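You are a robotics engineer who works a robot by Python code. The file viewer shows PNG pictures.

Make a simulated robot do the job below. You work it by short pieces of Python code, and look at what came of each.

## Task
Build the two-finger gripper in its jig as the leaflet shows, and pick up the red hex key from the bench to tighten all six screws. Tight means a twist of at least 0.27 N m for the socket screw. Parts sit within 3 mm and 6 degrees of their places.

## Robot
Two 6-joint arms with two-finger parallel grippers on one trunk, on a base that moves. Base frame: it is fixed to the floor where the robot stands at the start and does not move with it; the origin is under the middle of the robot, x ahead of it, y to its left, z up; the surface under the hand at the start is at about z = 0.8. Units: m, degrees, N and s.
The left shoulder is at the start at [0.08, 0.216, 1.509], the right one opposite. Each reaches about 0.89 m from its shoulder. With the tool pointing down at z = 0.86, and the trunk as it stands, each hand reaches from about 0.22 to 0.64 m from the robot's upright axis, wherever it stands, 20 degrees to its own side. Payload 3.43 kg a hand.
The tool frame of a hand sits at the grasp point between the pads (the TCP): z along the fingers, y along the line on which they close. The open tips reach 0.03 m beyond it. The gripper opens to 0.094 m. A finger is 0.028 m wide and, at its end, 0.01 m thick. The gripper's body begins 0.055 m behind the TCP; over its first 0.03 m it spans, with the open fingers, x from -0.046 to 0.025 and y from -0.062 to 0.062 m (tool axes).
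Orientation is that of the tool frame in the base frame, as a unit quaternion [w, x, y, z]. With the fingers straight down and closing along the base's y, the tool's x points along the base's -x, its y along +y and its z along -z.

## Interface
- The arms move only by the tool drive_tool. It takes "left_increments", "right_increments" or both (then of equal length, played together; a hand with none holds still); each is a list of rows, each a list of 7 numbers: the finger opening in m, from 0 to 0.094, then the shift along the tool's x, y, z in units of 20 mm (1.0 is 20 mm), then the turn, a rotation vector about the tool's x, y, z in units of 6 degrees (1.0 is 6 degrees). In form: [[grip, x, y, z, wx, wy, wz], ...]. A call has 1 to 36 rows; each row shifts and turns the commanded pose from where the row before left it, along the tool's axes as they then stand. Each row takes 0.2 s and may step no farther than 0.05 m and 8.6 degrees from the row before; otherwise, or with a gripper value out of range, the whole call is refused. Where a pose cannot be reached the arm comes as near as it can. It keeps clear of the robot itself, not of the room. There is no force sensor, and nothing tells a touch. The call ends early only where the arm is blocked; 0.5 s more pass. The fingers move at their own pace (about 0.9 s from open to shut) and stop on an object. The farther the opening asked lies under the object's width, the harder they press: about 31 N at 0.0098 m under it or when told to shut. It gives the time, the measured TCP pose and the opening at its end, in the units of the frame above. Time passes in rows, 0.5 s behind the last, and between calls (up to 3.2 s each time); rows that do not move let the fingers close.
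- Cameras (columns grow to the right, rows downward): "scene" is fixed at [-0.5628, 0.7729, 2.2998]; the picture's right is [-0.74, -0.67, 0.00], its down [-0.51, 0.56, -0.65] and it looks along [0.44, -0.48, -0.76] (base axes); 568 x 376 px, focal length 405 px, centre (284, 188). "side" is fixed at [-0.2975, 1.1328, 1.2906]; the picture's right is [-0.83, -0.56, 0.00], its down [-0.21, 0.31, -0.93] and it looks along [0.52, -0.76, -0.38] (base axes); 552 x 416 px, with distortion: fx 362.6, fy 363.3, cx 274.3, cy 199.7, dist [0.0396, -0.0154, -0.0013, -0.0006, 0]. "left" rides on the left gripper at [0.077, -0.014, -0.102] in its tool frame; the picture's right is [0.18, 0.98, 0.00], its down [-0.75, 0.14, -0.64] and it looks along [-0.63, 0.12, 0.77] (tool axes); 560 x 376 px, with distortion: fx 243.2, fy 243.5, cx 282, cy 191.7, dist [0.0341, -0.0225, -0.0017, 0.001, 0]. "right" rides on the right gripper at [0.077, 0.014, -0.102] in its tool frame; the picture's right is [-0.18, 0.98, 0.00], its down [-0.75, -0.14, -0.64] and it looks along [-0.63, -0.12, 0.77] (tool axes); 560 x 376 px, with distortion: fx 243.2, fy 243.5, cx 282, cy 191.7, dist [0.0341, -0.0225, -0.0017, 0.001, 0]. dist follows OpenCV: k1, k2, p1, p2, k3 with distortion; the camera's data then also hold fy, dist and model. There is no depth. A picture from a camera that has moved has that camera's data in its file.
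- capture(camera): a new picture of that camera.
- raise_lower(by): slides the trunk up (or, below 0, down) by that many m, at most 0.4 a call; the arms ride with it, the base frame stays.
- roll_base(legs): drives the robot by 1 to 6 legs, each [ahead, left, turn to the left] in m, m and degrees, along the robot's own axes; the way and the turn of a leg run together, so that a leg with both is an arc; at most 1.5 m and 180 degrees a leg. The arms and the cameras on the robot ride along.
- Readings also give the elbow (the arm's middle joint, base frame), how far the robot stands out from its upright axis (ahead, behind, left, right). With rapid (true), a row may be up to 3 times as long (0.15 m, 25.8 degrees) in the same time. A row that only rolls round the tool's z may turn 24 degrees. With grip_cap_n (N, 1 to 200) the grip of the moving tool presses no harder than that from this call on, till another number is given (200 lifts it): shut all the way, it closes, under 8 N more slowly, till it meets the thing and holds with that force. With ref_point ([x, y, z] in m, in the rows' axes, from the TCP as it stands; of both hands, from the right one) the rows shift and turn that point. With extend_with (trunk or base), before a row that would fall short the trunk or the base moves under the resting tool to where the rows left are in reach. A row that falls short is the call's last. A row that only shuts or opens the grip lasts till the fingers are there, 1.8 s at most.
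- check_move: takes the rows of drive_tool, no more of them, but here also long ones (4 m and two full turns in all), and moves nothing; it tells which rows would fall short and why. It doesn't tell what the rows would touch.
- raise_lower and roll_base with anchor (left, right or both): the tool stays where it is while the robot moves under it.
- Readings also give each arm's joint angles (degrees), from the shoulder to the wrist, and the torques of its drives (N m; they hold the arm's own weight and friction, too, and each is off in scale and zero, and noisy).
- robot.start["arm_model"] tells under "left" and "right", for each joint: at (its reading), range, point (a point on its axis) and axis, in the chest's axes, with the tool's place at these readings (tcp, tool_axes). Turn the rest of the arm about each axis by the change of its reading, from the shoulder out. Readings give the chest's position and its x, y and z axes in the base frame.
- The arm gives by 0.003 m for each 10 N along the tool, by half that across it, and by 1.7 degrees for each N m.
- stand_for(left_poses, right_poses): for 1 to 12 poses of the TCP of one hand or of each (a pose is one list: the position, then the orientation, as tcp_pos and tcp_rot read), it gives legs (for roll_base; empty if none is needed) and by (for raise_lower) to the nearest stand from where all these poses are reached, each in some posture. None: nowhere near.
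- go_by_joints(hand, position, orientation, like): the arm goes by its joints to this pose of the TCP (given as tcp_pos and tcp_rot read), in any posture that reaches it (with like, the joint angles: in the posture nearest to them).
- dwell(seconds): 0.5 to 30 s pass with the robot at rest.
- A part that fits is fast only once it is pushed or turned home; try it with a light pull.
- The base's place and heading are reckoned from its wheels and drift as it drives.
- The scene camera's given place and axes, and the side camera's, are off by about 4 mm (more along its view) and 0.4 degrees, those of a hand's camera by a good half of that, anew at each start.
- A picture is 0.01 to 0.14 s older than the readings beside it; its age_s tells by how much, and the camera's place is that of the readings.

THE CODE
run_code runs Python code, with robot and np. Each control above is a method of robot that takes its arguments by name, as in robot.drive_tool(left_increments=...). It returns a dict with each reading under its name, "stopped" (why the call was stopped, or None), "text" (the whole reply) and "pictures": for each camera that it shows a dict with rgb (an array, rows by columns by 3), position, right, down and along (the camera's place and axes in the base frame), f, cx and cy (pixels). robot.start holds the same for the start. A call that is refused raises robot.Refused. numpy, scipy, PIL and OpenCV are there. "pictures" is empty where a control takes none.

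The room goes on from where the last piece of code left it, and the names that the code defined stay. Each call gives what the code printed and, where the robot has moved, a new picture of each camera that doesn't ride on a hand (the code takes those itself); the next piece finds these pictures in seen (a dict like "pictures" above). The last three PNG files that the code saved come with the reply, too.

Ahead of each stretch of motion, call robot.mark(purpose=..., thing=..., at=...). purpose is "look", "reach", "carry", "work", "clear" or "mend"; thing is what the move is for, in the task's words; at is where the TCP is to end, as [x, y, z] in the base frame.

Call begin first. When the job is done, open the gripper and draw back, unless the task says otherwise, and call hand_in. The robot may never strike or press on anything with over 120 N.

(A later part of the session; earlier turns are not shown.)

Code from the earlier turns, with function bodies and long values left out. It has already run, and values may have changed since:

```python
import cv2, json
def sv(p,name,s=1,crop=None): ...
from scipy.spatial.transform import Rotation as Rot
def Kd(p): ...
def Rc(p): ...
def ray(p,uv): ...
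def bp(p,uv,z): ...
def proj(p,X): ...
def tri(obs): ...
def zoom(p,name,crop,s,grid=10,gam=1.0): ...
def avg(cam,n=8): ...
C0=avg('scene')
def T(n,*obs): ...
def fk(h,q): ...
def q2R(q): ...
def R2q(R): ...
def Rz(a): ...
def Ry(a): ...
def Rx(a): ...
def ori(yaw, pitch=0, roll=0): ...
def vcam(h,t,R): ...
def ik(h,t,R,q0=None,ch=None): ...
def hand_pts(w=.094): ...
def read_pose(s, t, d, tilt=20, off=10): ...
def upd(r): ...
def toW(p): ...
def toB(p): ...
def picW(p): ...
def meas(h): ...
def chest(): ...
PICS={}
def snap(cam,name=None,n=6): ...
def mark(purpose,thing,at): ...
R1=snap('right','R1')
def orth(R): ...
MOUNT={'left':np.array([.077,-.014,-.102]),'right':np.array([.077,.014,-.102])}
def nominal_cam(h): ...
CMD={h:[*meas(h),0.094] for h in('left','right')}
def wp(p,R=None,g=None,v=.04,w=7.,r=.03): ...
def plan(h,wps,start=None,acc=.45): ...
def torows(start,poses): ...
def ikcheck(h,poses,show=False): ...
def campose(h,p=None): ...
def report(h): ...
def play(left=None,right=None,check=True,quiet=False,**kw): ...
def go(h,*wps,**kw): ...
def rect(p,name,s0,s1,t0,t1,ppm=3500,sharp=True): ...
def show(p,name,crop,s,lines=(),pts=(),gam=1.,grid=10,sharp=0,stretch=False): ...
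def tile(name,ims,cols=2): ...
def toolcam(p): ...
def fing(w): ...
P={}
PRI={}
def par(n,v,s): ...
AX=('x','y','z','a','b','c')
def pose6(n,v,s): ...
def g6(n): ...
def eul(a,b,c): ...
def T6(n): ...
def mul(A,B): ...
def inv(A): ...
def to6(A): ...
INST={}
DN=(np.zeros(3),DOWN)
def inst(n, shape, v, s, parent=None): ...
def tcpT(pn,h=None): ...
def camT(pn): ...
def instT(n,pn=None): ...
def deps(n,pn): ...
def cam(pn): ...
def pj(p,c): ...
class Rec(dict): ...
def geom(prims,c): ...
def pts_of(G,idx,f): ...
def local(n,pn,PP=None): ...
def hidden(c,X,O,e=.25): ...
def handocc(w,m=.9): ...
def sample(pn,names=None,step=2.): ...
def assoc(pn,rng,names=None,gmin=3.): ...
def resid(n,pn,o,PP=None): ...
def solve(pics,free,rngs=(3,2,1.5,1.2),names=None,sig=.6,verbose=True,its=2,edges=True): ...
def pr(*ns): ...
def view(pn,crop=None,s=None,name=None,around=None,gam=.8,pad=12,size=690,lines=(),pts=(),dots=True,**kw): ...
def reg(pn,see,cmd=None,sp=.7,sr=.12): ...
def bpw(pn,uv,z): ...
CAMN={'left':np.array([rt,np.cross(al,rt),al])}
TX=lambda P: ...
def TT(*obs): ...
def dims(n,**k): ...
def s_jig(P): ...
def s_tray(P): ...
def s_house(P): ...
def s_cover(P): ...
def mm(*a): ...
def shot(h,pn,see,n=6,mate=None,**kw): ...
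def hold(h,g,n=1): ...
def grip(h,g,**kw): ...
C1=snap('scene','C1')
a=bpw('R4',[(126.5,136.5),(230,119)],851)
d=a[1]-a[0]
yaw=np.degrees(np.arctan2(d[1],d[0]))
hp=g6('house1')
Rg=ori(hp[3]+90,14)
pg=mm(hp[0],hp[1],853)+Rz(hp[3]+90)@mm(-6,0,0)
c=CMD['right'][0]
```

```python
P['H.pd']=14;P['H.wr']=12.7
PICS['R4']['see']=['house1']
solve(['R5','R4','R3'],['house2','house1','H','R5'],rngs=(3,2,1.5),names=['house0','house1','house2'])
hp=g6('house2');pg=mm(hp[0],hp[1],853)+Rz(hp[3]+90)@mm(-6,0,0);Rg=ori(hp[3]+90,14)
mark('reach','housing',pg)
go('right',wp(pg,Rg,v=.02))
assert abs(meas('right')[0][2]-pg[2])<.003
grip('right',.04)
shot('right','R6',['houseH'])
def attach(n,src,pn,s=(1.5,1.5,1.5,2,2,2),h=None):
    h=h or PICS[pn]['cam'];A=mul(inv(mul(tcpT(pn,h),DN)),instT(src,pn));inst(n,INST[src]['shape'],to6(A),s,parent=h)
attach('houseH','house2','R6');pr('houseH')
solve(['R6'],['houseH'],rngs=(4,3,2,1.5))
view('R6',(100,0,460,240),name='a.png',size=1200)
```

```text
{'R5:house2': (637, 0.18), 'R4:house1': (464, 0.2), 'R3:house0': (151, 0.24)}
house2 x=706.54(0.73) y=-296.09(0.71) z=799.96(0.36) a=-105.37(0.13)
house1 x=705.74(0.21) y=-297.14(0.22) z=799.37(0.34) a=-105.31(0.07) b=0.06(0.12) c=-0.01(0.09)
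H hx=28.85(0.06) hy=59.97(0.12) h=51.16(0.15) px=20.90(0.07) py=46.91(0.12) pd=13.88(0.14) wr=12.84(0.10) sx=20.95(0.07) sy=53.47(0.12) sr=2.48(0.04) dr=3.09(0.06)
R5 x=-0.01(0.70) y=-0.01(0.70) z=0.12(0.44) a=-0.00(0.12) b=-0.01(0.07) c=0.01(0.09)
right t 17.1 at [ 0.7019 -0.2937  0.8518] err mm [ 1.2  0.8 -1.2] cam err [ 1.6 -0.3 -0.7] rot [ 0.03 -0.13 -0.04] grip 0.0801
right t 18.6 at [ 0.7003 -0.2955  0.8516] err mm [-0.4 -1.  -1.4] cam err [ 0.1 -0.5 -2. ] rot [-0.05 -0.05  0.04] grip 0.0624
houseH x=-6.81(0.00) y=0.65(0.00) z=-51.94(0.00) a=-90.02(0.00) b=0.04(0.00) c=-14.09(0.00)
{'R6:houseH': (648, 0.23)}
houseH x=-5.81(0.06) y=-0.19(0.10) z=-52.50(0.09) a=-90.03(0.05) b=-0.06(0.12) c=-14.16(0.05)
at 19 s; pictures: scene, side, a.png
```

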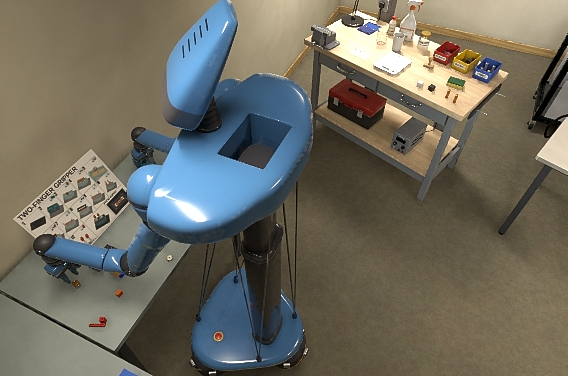

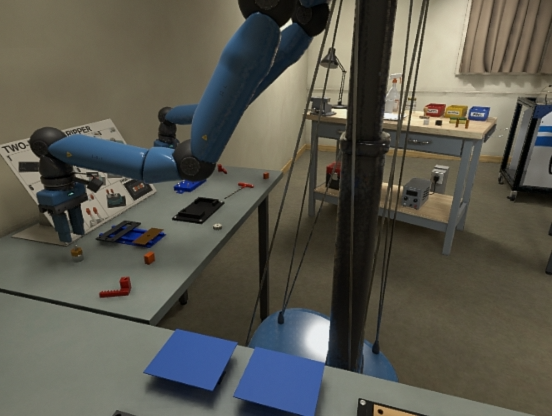

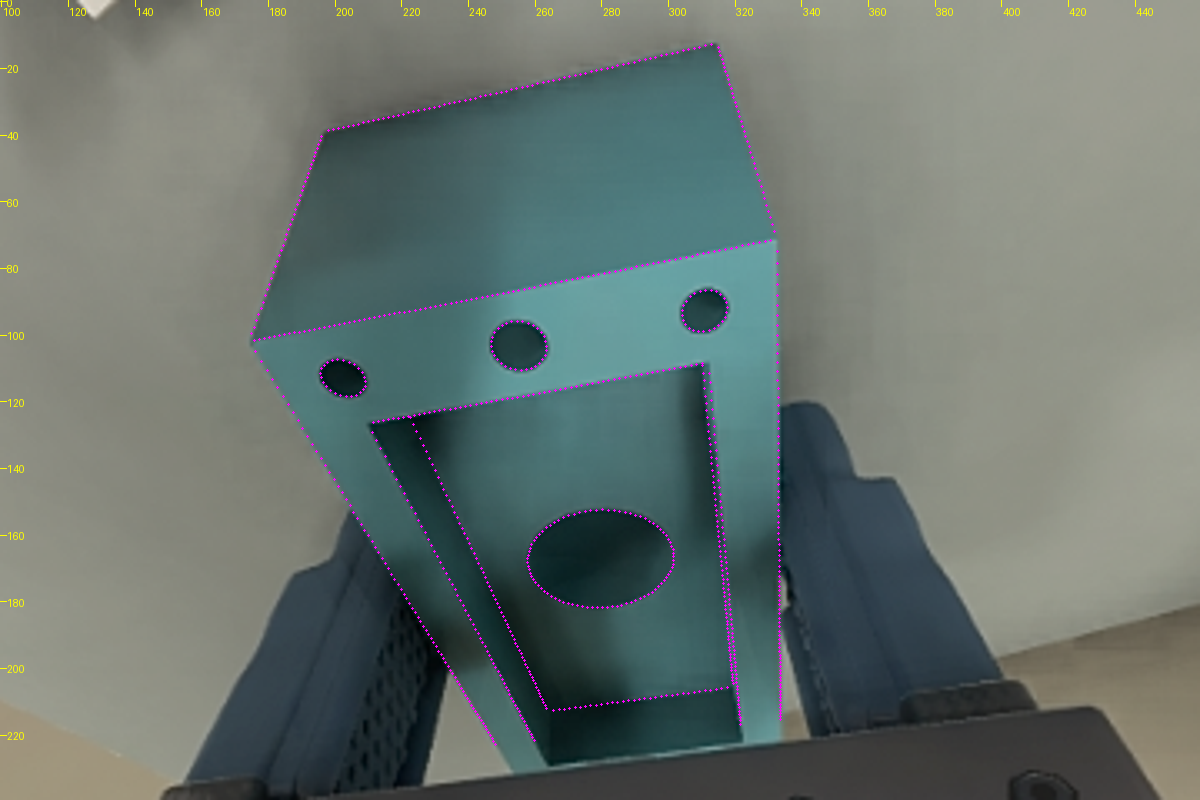

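```python
def tcp_for(n,target):
    # TCP pose (m) that puts the held instance n at the target pose (mm, R)
    t,R=mul(mul(target,inv(T6(n))),inv(DN));return t/1e3,R
def Tz(x=0,y=0,z=0,a=0): return np.array([x,y,z],float),Rz(a)
p,R=tcp_for('houseH',mul(T6('jig'),Tz(z=22)))
c=CMD['right'][0];print(p,ik('right',p,R))
mark('carry','housing',p)
go('right',wp(c+mm(-10,12,52),r=.03,v=.03),wp(mm(560,-160,905),ori(0,14),r=.08),wp(p+mm(5,-5,22),R,r=.02),wp(p,v=.02))
shot('right','R7',['houseH','jig'])
solve(['R7'],['houseH','R7'],rngs=(4,3,2,1.5))
def rel(a,b,pn): return to6(mul(inv(instT(b,pn)),instT(a,pn)))
print('house in jig',rel('houseH','jig','R7'))
view('R7',(80,0,480,240),name='a.png',size=1300,gam=.6)
```

```text
[ 0.3916 -0.0049  0.8805] (array([ -26.2851,   -0.9163,    0.    ,  108.2285,   12.8337, -100.6048,  -60.2221]), 2.3372421827890797e-13)
right t 23.1 at [ 0.3923 -0.0062  0.8793] err mm [ 0.7 -1.3 -1.2] cam err [-0.2 -0.9 -2.1] rot [-0.16 -0.11 -0.04] grip 0.0624
{'R7:houseH': (587, 0.2), 'R7:jig': (200, 0.39)}
houseH x=-5.88(0.07) y=-0.16(0.10) z=-52.40(0.09) a=-90.07(0.05) b=-0.05(0.12) c=-14.23(0.06)
R7 x=0.84(0.17) y=-1.84(0.14) z=1.25(0.20) a=0.01(0.09) b=-0.14(0.11) c=-0.10(0.11)
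house in jig [ 1.3254 -2.9404 22.4007 -0.0396 -0.2179 -0.3116]
at 23 s; pictures: scene, side, a.png
```

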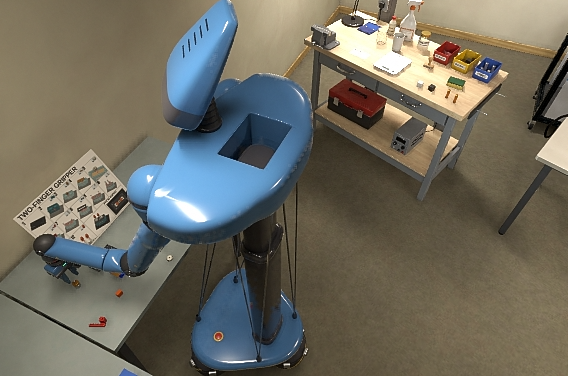

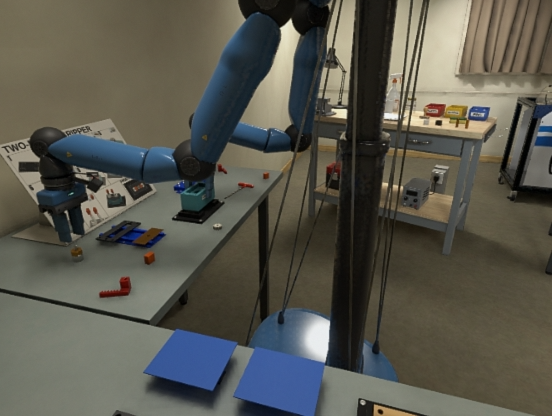

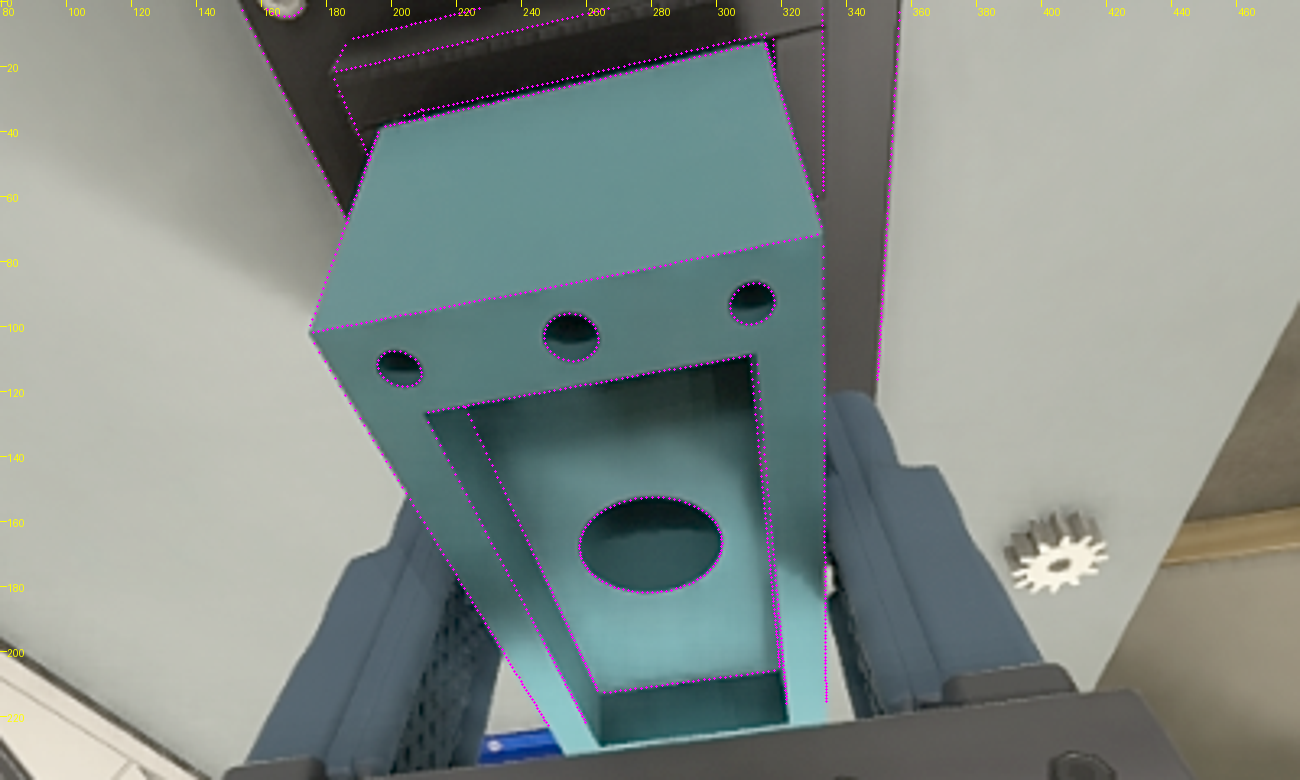

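```python
def bpt(pn,uv,axis,val):
    # pixel -> plane in the upright tool frame
    A=mul(inv(mul(tcpT(pn),DN)),camT(pn));K,d=Kd(PICS[pn]);n=cv2.undistortPoints(np.array(uv,float).reshape(-1,1,2),K,d).reshape(-1,2)
    v=np.c_[n,np.ones(len(n))]@A[1].T;return A[0]+v*((val-A[0][axis])/v[:,axis])[:,None]
print(bpt('R2',[(402.5,137.7),(158.5,176.2)],0,-14),bpt('R6',[(367,143),(187,172)],0,-14))
tile('a.png',[view('R7',(145,0,365,80),size=1300,gam=.4),view('R7',(145,0,365,80),size=1300,gam=.4,dots=False)],1)
tile('b.png',[view('R7',(320,110,400,230),gam=.6,dots=False),view('R7',(170,130,250,230),gam=.6,dots=False)])
```

```text
[[-14.      60.4204  -0.0856]
 [-14.     -60.6122  -0.0025]] [[-14.      44.8003  -0.4691]
 [-14.     -44.9448   0.1473]]
at 23 s; pictures: a.png, b.png
```

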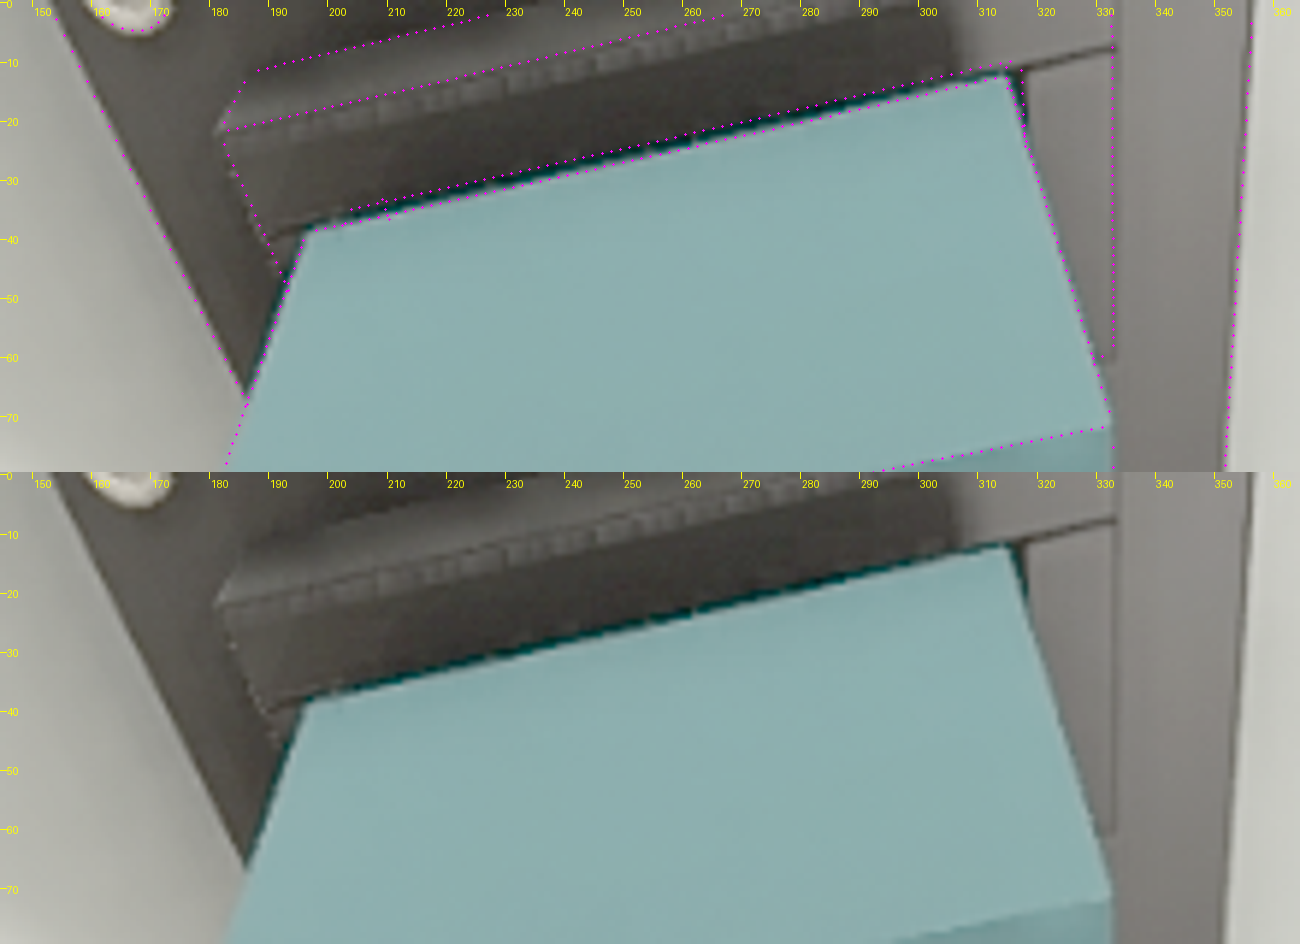

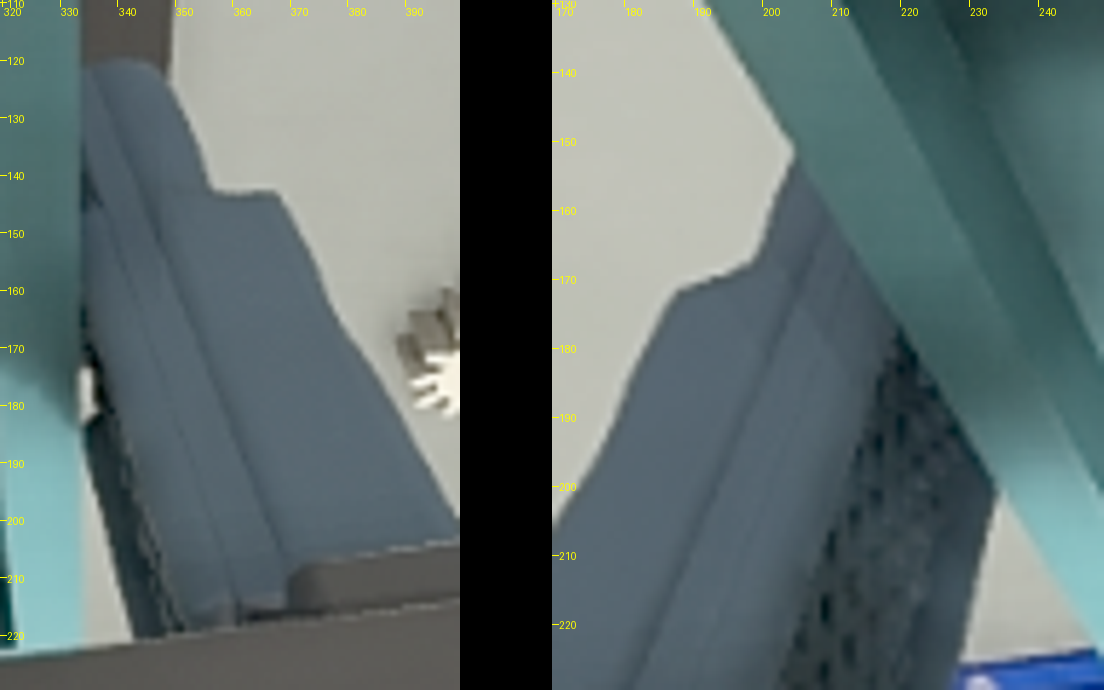

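```python
def tipl(pn,w=None):
    p=PICS[pn];w=(w or p['grip']*1e3)/2;A=mul(tcpT(pn),DN);L=[]
    for s in(-1,1):
        X=np.array([[-13.5,s*w,20],[-13.5,s*w,-29.8],[13.5,s*w,-29.8],[13.5,s*w,20]]);L.append((X@A[1].T+A[0])/1e3)
    return L
tile('a.png',[view('L6',(220,105,345,230),gam=.6,dots=False,lines=tipl('L6'),sharp=1),view('R5',(330,105,420,230),gam=.5,dots=False,lines=tipl('R5')),view('R6',(310,105,400,230),gam=.5,dots=False,lines=tipl('R6')),view('R6',(170,130,260,235),gam=.5,dots=False,lines=tipl('R6'))])
show(PICS['R4'],'b.png',(235,125,290,215),9,gam=.7)
```

```text
at 23 s; pictures: a.png, b.png
```

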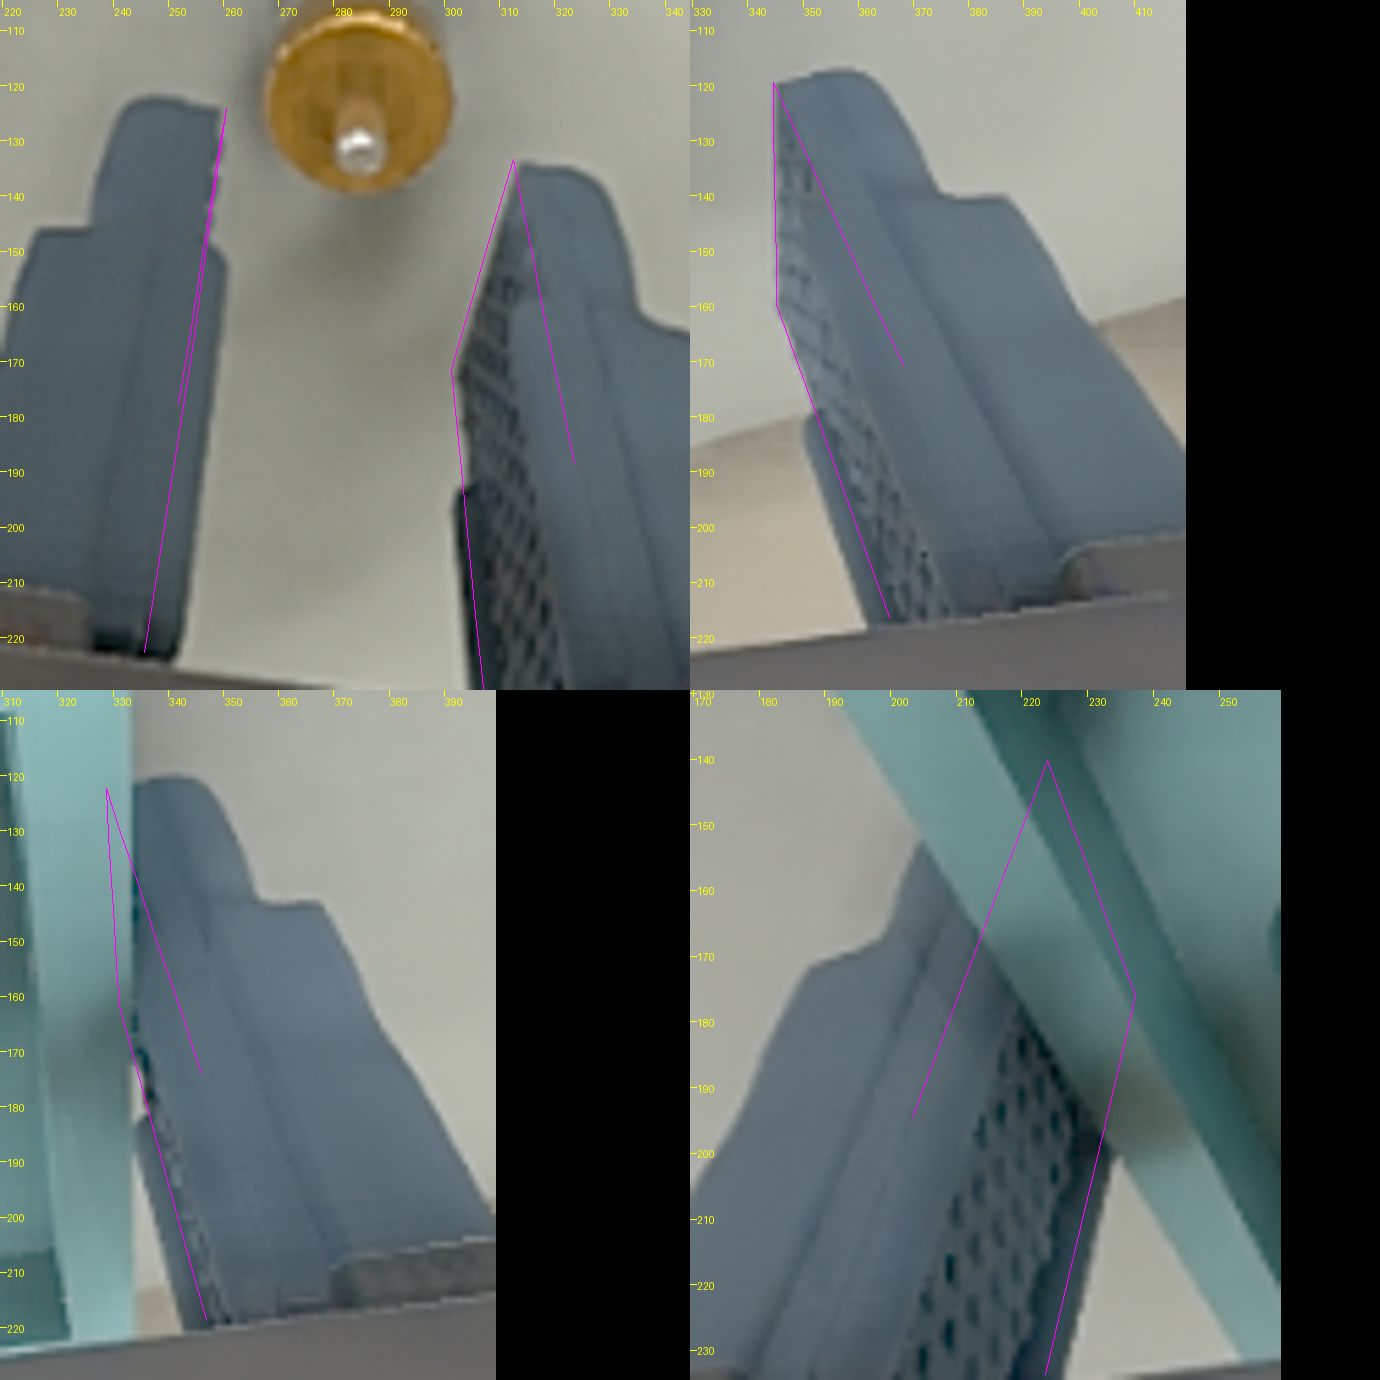

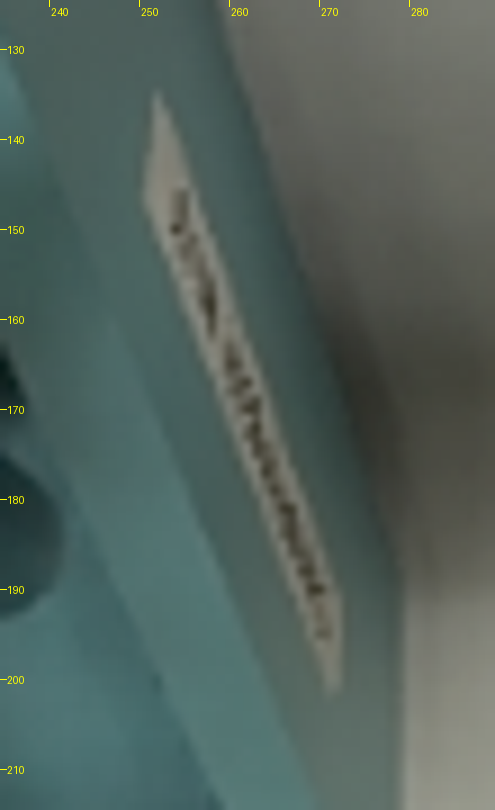

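```python
def correct(h,pn,n,target):
    # commanded pose that brings instance n (as seen in pn) to target (mm,R)
    cur=instT(n,pn);Dm=mul(target,inv(cur));c=PICS[pn]['cmd'];t,R=mul(Dm,(c[0]*1e3,c[1]));return t/1e3,orth(R)
p,R=correct('right','R7','houseH',mul(T6('jig'),Tz(z=15.5)))
go('right',wp(p,R,v=.01))
shot('right','R8',['houseH','jig'],sp=1.5)
for k in AX:P['R8.'+k]=P['R7.'+k]
solve(['R8'],['houseH','R8'],rngs=(3,2,1.5))
print('house in jig',rel('houseH','jig','R8'))
tile('a.png',[view('R8',(145,0,365,80),size=1300,gam=.4),view('R8',(145,0,365,80),size=1300,gam=.4,dots=False)],1)
```

```text
right t 24.0 at [ 0.3914 -0.0045  0.8739] err mm [ 0.9 -2.3  0.3] cam err [ 0.1 -0.1 -0.4] rot [-0.02 -0.03 -0.02] grip 0.0624
{'R8:houseH': (644, 0.22), 'R8:jig': (272, 0.52)}
houseH x=-5.97(0.06) y=-0.15(0.10) z=-52.36(0.09) a=-90.07(0.05) b=-0.04(0.11) c=-14.29(0.05)
R8 x=0.64(0.15) y=-1.98(0.13) z=-0.15(0.19) a=0.10(0.08) b=-0.02(0.11) c=0.02(0.11)
house in jig [-0.2519 -0.3464 15.1855  0.1099  0.194   0.232 ]
at 24 s; pictures: scene, side, a.png
```

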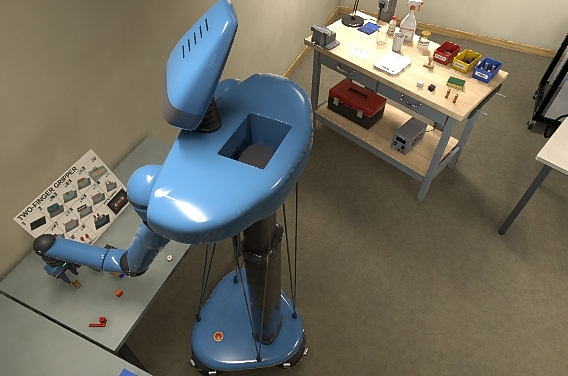

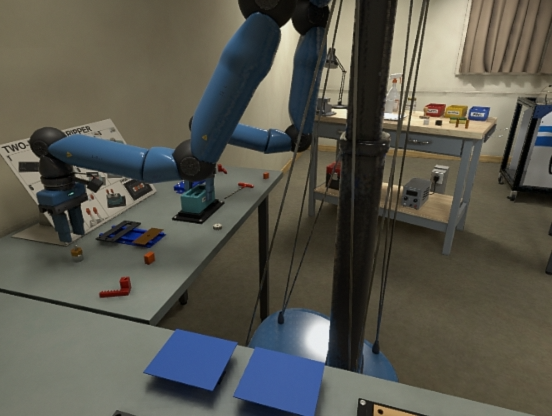

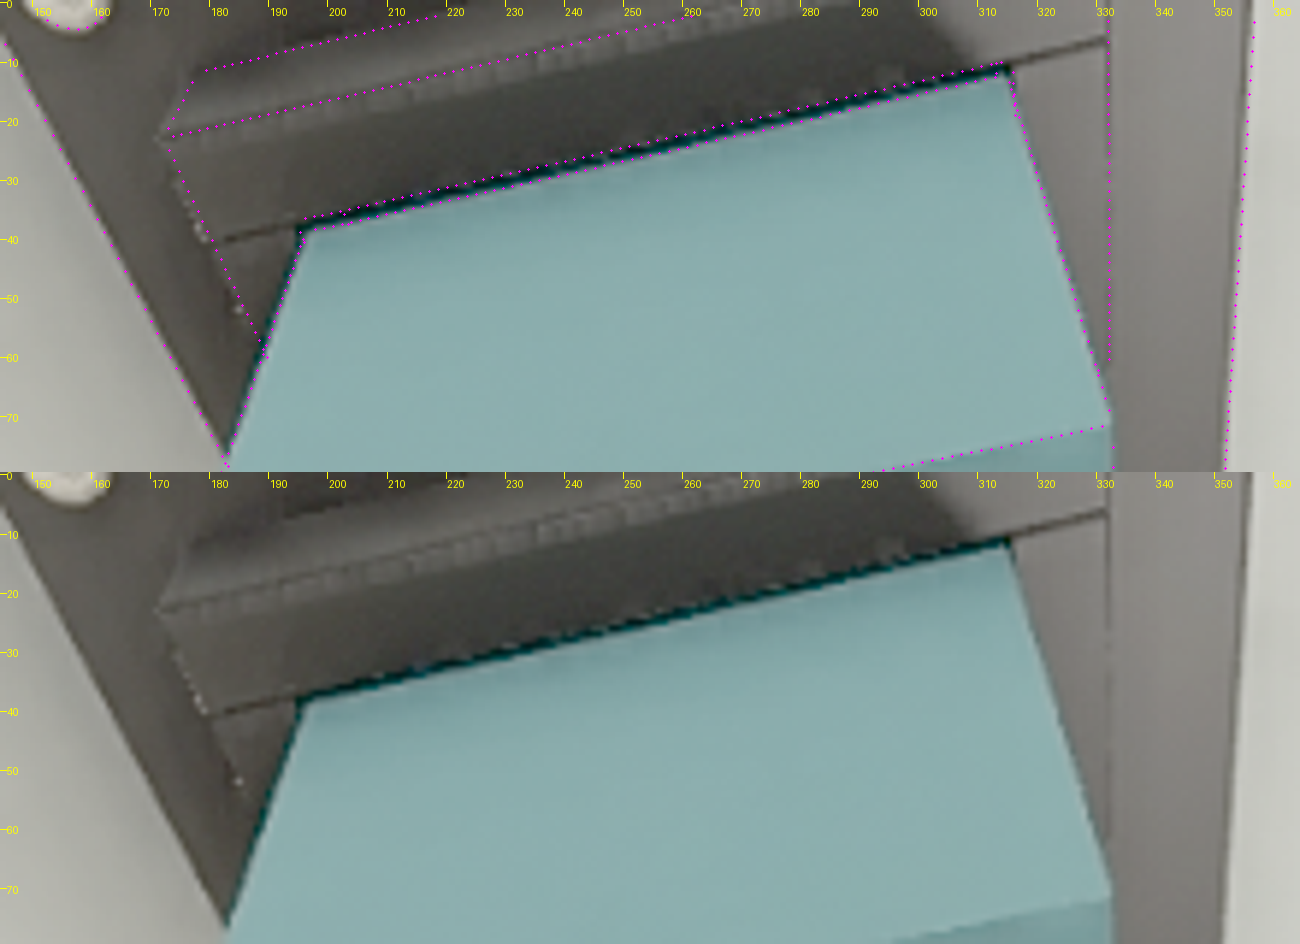

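```python
p,R=correct('right','R8','houseH',mul(T6('jig'),Tz(z=-.6)))
R=Rot.from_matrix([R,CMD['right'][1]]).mean().as_matrix()
mark('carry','housing',p)
go('right',wp(p+mm(0,0,14),R,v=.003,r=0),wp(p,v=.005))
shot('right','R9',['houseH','jig'],sp=1.5)
for k in AX:P['R9.'+k]=P['R8.'+k]
solve(['R9'],['houseH','R9'],rngs=(3,2,1.5))
print('house in jig',rel('houseH','jig','R9'))
view('R9',(100,0,460,240),name='a.png',size=1200,gam=.6)
```

```text
right t 25.2 at [ 0.3902 -0.0026  0.86  ] err mm [-0.3 -0.9  2.2] cam err [-0.7 -1.5  1.8] rot [ 0.03 -0.11  0.02] grip 0.0624
{'R9:houseH': (567, 0.18), 'R9:jig': (346, 0.57)}
houseH x=-6.07(0.08) y=-0.18(0.11) z=-52.34(0.09) a=-90.06(0.05) b=-0.08(0.13) c=-14.43(0.06)
R9 x=0.85(0.13) y=-2.05(0.10) z=0.06(0.17) a=0.03(0.07) b=-0.10(0.10) c=-0.02(0.11)
house in jig [-0.3902  0.3899  0.8624  0.0076 -0.1503 -0.0659]
at 25 s; pictures: scene, side, a.png
```

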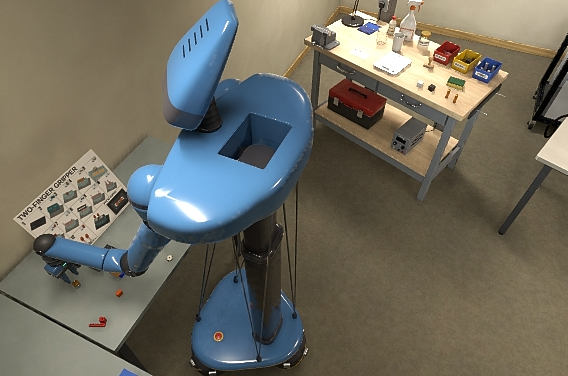

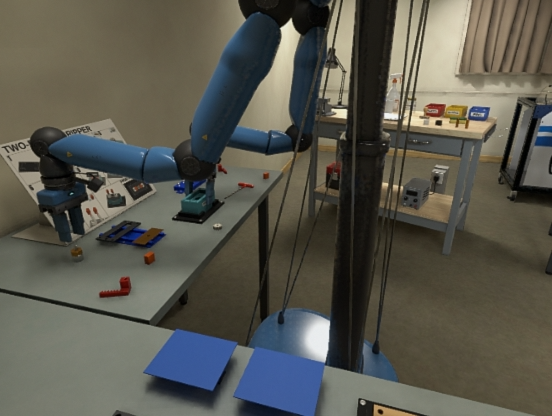

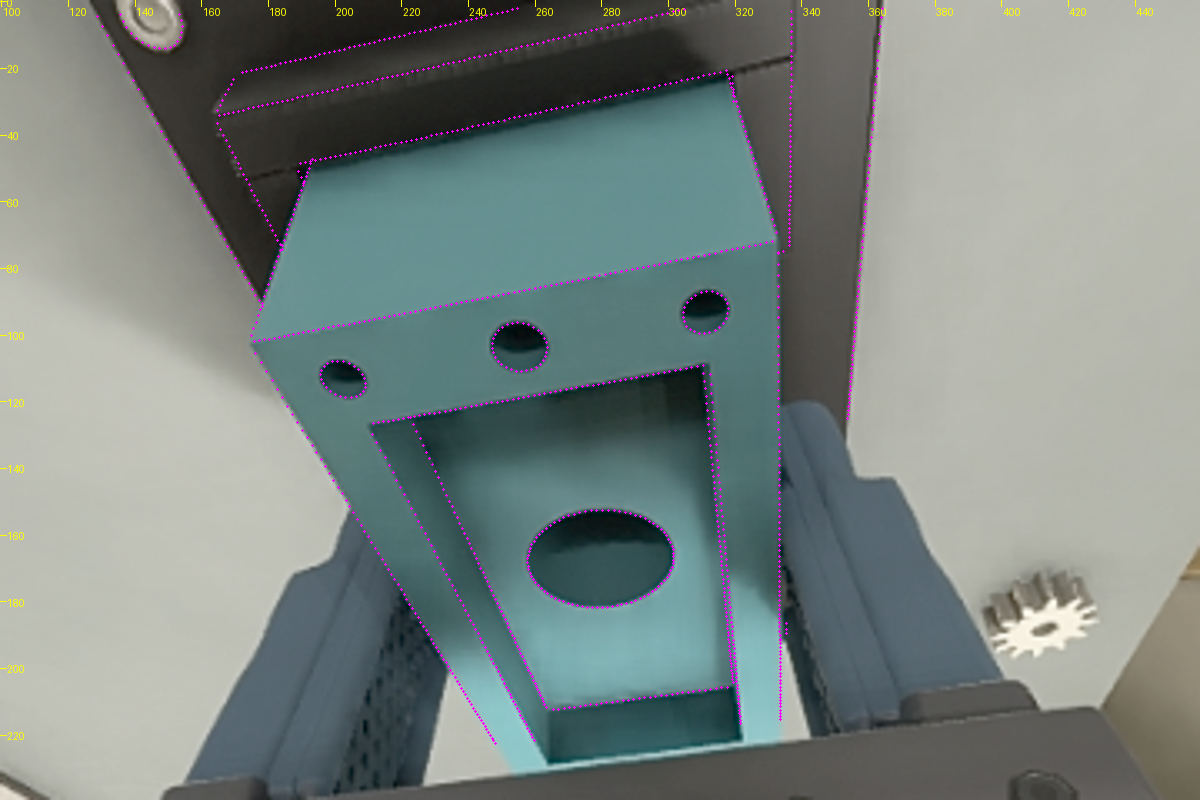

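```python
c=CMD['right'][0]
mark('clear','housing',mm(392,-128,925))
ps=hold('right',.085,1)
play(right=ps,quiet=True)
go('right',wp(c+mm(0,-10,50),r=.03),wp(mm(392,-128,925),ori(90,28)))
report('left')
def reg(pn,see,cmd=None,sp=.7,sr=.12):
    p=PICS[pn];h=p['cam'];p['see']=list(see);t,R=p['tcp'];Rcam=orth(Rc(p).T@CAMN[h]);tc=np.array(p['position'])-Rcam@MOUNT[h]
    t0=.6*t+.4*tc
    if cmd is not None and np.linalg.norm(t0-cmd[0])<.003:t0=.55*t0+.45*cmd[0]
    p['T0']=(t0*1e3,Rot.from_matrix([R,Rcam,Rcam]).mean().as_matrix());pose6(pn,[0]*6,[sp]*3+[sr]*3)
inst('house','house',[0,0,0,0,0,0],[.6,.6,.1,.5,.02,.02],'jig')
shot('right','R10',['house','jig']);shot('left','L7',['motor0'])
for n in('R7','R8','R9'):
    for k in 'xyz':PRI[n+'.'+k]=(0,.8)
CAL=['L0','R0','L1','R1','L2','R2','R3','R5','R6','R7','R8','R10','L6']
solve(['R10'],['R10'],rngs=(4,3),verbose=False)
solve(CAL,['odo','jig','tray','house','house0','house2','houseH','motor0','brown0','cover0','mleft','mright','tip','J','Y','H','B','C','M']+CAL,rngs=(2,1.5))
view('R10',(150,40,420,240),name='a.png',size=1200,gam=.6)
```

```text
right t 28.1 at [ 0.3915 -0.1275  0.9259] err mm [-0.5  0.5  0.9] cam err [-0.5  0.5  0.3] rot [ 0.   -0.06 -0.27] grip 0.0856
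left t 28.1 at [0.546  0.3555 0.892 ] err mm [ 4.  -2.5 -3. ] cam err [ 5.5 -2.9 -4.4] rot [ 0.   -0.12 -0.23] grip 0.03
{'L0:jig': (191, 0.36), 'L0:brown0': (87, 0.54), 'L0:cover0': (62, 0.4), 'L0:motor0': (42, 0.48), 'R0:jig': (302, 0.23), 'L1:brown0': (104, 0.29), 'L1:cover0': (160, 0.36), 'R1:jig': (297, 0.31), 'R1:brown0': (88, 0.24), 'R1:cover0': (144, 0.3), 'R1:tray': (153, 0.22), 'R1:sf1': (10, 0.33), 'R1:sf2': (10, 0.16), 'R1:sf3': (8, 0.07), 'R1:sn0': (14, 0.22), 'R1:sn1': (14, 0.18), 'R1:sn2': (10, 0.14), 'R1:sn3': (9, 0.11), 'R1:motor0': (47, 0.3), 'L2:brown0': (37, 0.91), 'L2:cover0': (250, 0.43), 'L2:tipsleft*': (8, 0.46), 'R2:jig': (562, 0.34), 'R2:brown0': (106, 0.58), 'R2:cover0': (359, 0.34), 'R2:tray': (149, 0.23), 'R2:sn0': (20, 0.41), 'R2:sn1': (20, 0.35), 'R2:sn2': (12, 0.34), 'R2:sn3': (12, 0.57), 'R2:tipsright*': (8, 0.19), 'R3:tray': (326, 0.23), 'R3:house0': (148, 0.28), 'R3:sf0': (15, 0.23), 'R3:sf1': (14, 0.19), 'R3:sf2': (14, 0.16), 'R3:sf3': (14, 0.14), 'R3:sn0': (13, 1.13), 'R3:sn1': (12, 0.6), 'R3:sn2': (16, 0.13), 'R3:sn3': (16, 0.07), 'R5:house2': (637, 0.18), 'R6:houseH': (649, 0.23), 'R7:houseH': (588, 0.19), 'R7:jig': (203, 0.33), 'R8:houseH': (628, 0.2), 'R8:jig': (257, 0.32), 'R10:house': (284, 0.28), 'R10:jig': (358, 0.32), 'L6:motor0': (106, 0.37)}
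odo x=3.03(0.91) y=2.88(1.24) z=0.07(0.28) a=0.08(0.13) b=0.00(0.03) c=0.00(0.03)
jig x=391.17(0.32) y=3.03(0.32) z=807.13(0.42) a=0.14(0.08)
tray x=540.99(0.47) y=-211.18(0.44) z=800.26(0.38) a=0.07(0.10)
house x=-0.29(0.13) y=0.46(0.31) z=0.02(0.10) a=0.01(0.12) b=-0.00(0.02) c=-0.00(0.02)
house0 x=691.09(0.65) y=-243.92(0.64) z=799.68(0.43) a=-105.44(0.36)
house2 x=705.87(0.76) y=-295.81(0.73) z=799.98(0.36) a=-105.40(0.15)
houseH x=-6.47(0.26) y=-0.10(0.16) z=-52.19(0.37) a=-90.08(0.09) b=-0.08(0.09) c=-14.22(0.08)
motor0 x=542.88(0.58) y=358.46(0.50) z=799.88(0.29)
brown0 x=435.58(0.40) y=217.54(0.34) z=811.98(0.46) a=0.25(0.14)
cover0 x=529.90(0.47) y=217.52(0.33) z=816.02(0.48) a=0.15(0.10)
mleft x=-3.38(0.40) y=0.15(0.34) z=2.31(0.53) a=-0.14(0.10) b=0.03(0.13) c=0.13(0.10)
mright x=-0.15(0.30) y=2.28(0.26) z=-0.79(0.40) a=-0.12(0.08) b=-0.06(0.07) c=0.15(0.06)
tip hx=13.57(0.12) z=29.56(0.40) w=47.27(0.12)
J hx=51.25(0.10) hy=84.29(0.14) t=7.13(0.19) ix=29.55(0.08) iy=60.57(0.11) w=7.56(0.05) h=13.53(0.10) e=35.18(0.10) bx=43.81(0.11) by=76.67(0.13) br=3.90(0.05) bh=1.50(0.15)
Y hx=34.88(0.07) hy=67.28(0.11) h=14.59(0.13) sx=20.00(0.50) sy=35.00(0.30) sr=3.60(0.40) sz=23.00(2.00) pz=24.00(2.00) prr=2.50(0.40)
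H hx=28.91(0.05) hy=59.82(0.11) h=51.77(0.16) px=20.88(0.04) py=46.84(0.10) pd=13.85(0.09) wr=12.84(0.06) sx=20.94(0.05) sy=53.36(0.10) sr=2.55(0.02) dr=3.16(0.03)
B hx=20.44(0.07) hy=45.64(0.10) t=2.00(1.00) r=3.13(0.10)
C hx=28.98(0.09) hy=59.55(0.12) t=4.13(0.13) sx=8.80(0.08) sy=46.16(0.13) r=2.42(0.08) dr=1.82(0.18)
M r=11.95(0.10) h=29.50(0.40) h1=17.93(0.37) sr=2.99(0.11) sh=12.45(0.53)
L0 x=0.01(0.62) y=0.07(0.62) z=0.73(0.50) a=0.01(0.10) b=0.03(0.11) c=-0.02(0.10)
R0 x=0.00(0.62) y=-0.05(0.62) z=-0.34(0.61) a=-0.02(0.10) b=0.05(0.10) c=-0.03(0.10)
L1 x=0.03(0.56) y=0.57(0.52) z=-0.42(0.59) a=-0.05(0.09) b=-0.06(0.10) c=0.09(0.09)
R1 x=0.18(0.40) y=0.41(0.38) z=-0.44(0.33) a=-0.02(0.06) b=-0.06(0.09) c=0.00(0.07)
L2 x=0.39(0.51) y=-0.58(0.54) z=0.56(0.57) a=0.11(0.09) b=0.04(0.10) c=-0.11(0.10)
R2 x=-0.25(0.31) y=0.17(0.33) z=0.43(0.31) a=-0.02(0.06) b=-0.00(0.08) c=0.05(0.07)
R3 x=-0.55(0.46) y=0.49(0.46) z=0.03(0.39) a=-0.07(0.09) b=0.00(0.10) c=0.04(0.10)
R5 x=-0.00(0.70) y=-0.01(0.70) z=0.07(0.45) a=-0.00(0.12) b=0.01(0.08) c=0.04(0.10)
R6 x=-0.00(0.70) y=0.00(0.70) z=0.00(0.70) a=0.00(0.12) b=-0.00(0.12) c=0.00(0.12)
R7 x=0.43(0.35) y=-0.36(0.37) z=0.82(0.37) a=0.01(0.09) b=-0.12(0.11) c=-0.05(0.11)
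R8 x=0.17(0.34) y=-0.31(0.36) z=-0.49(0.36) a=0.06(0.09) b=-0.02(0.10) c=0.01(0.11)
R10 x=0.32(0.39) y=-0.16(0.43) z=-0.40(0.38) a=0.02(0.08) b=0.01(0.09) c=0.02(0.09)
L6 x=-0.37(0.49) y=-0.44(0.47) z=-0.02(0.64) a=0.00(0.12) b=0.02(0.12) c=0.00(0.11)
at 28 s; pictures: scene, side, a.png
```

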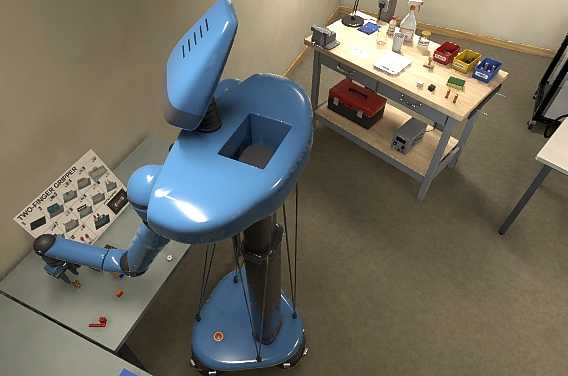

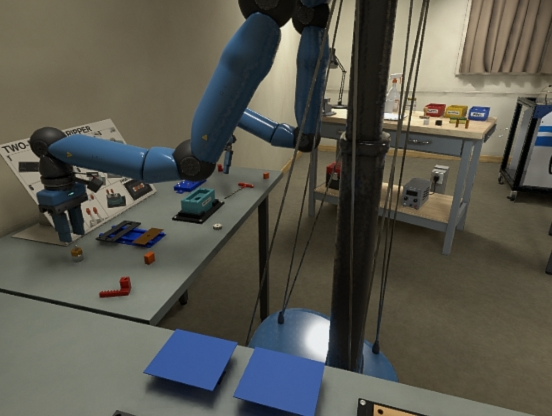

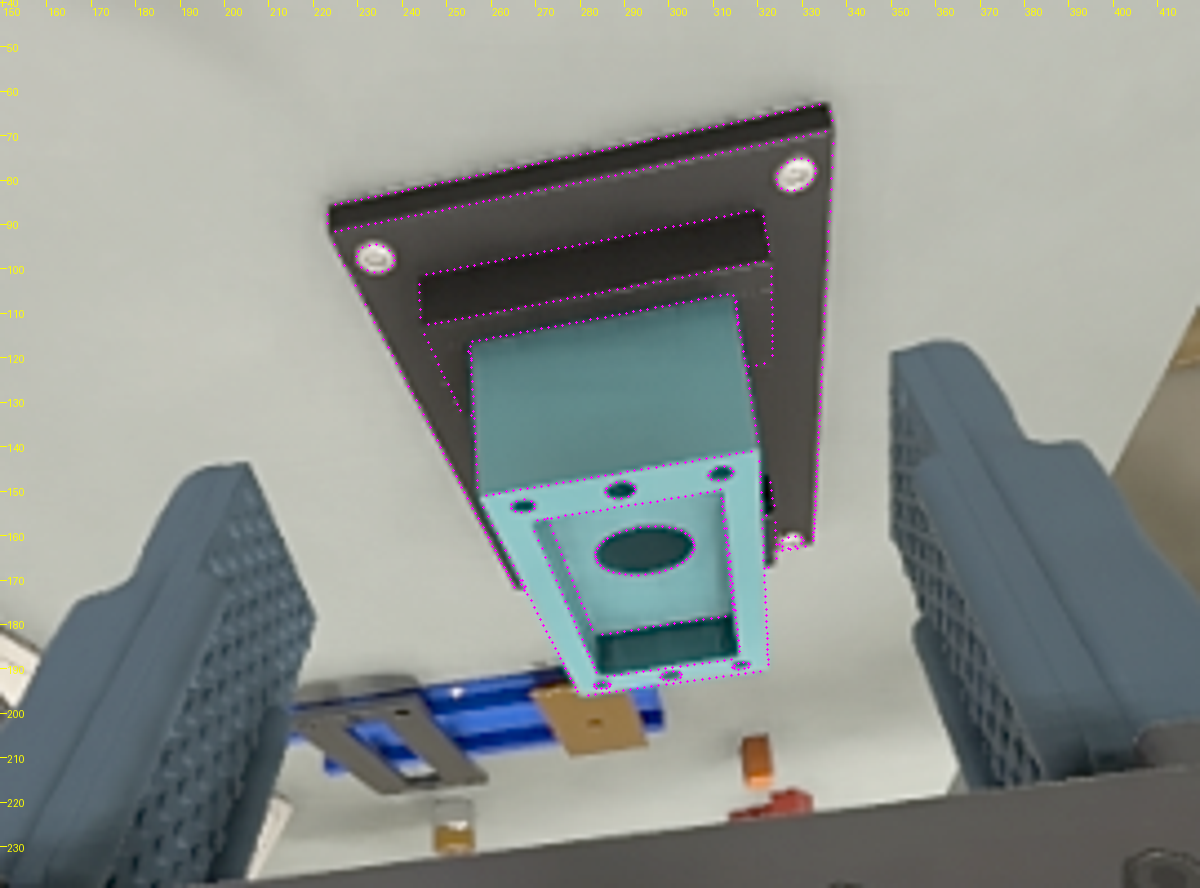

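```python
m0=g6('motor0')
mark('reach','motor',mm(m0[0],m0[1],861.5))
go('left',wp(mm(m0[0],m0[1],879),ori(0),.022,v=.02))
shot('left','L8',['motor0'])
solve(['L8','L6','L7','L0','R1'],['motor0','M','L8','L7','L6'],rngs=(4,3,2,1.5),names=['motor0'])
def intool(n,pn): return to6(mul(inv(mul(tcpT(pn),DN)),instT(n,pn)))
print(intool('motor0','L8'))
view('L8',around='motor0',name='a.png',pad=25)
```

```text
left t 29.8 at [0.5444 0.3581 0.8778] err mm [ 1.5 -0.3 -1.2] cam err [ 0.2 -0.6 -2.6] rot [ 0.05 -0.1  -0.26] grip 0.0218
{'L8:motor0': (102, 0.49), 'L6:motor0': (106, 0.29), 'L7:motor0': (105, 0.39), 'L0:motor0': (40, 0.49), 'R1:motor0': (52, 0.36)}
motor0 x=542.88(0.20) y=358.40(0.25) z=799.70(0.25)
M r=11.77(0.07) h=30.00(0.31) h1=17.98(0.29) sr=2.99(0.06) sh=12.28(0.29)
L8 x=-0.05(0.30) y=-0.96(0.26) z=-0.13(0.55) a=0.00(0.12) b=-0.02(0.11) c=-0.02(0.12)
L7 x=0.08(0.30) y=0.36(0.27) z=0.28(0.57) a=-0.00(0.12) b=-0.02(0.11) c=0.00(0.11)
L6 x=-0.34(0.31) y=-0.51(0.27) z=-0.15(0.57) a=0.00(0.12) b=-0.01(0.11) c=-0.01(0.11)
[ -0.6575   1.1289 -78.2107   0.2822   0.127   -0.007 ]
at 30 s; pictures: scene, side, a.png
```

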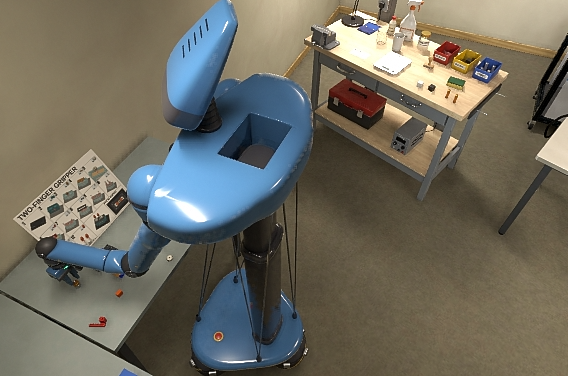

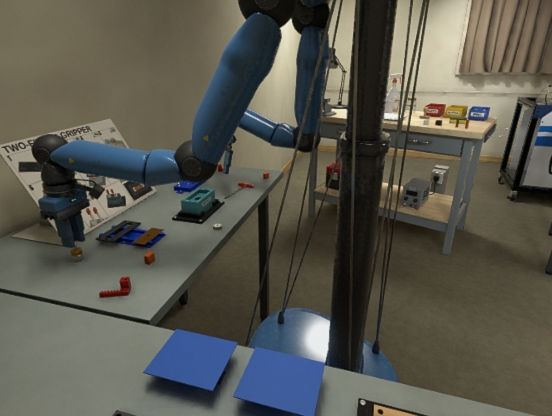

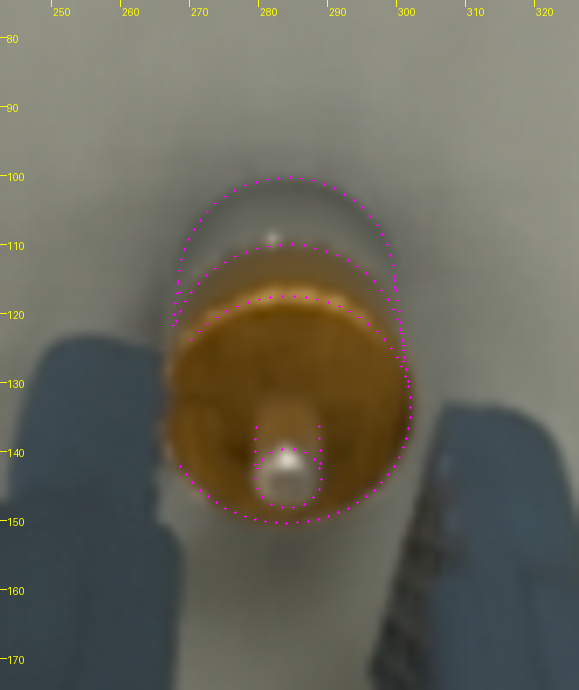

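```python
def to_grasp(h,pn,n,want):
    # commanded pose at which instance n has pose `want` (mm,R) in the upright tool frame
    Tn=mul(mul(instT(n,pn),inv(want)),inv(DN));Dm=mul(Tn,inv(tcpT(pn,h)));c=PICS[pn]['cmd'];t,R=mul(Dm,(c[0]*1e3,c[1]));return t/1e3,orth(R)
p,R=to_grasp('left','L8','motor0',Tz(0,0,-61.2))
go('left',wp(p,R,v=.012))
grip('left',0)
shot('left','L9',['motorH'])
inst('motorH','motor',[0,0,-61.2,0,0,0],[1,.4,.4,0,1,1],'left')
solve(['L9'],['motorH'],rngs=(3,2,1.5))
view('L9',around='motorH',name='a.png',pad=40)
```

```text
left t 30.7 at [0.5442 0.3584 0.8596] err mm [ 1.8 -1.2 -2.4] cam err [ 2.2 -1.4 -3.5] rot [-0.16  0.25  0.04] grip 0.0218
left t 31.7 at [0.5438 0.3581 0.8596] err mm [ 1.4 -1.5 -2.4] cam err [ 1.7 -1.7 -3.5] rot [-0.16  0.26  0.03] grip 0.005
{'L9:motorH': (39, 0.37)}
motorH x=-0.21(0.24) y=0.21(0.21) z=-61.15(0.39) b=0.58(0.52) c=-0.33(0.78)
at 32 s; pictures: scene, side, a.png
```

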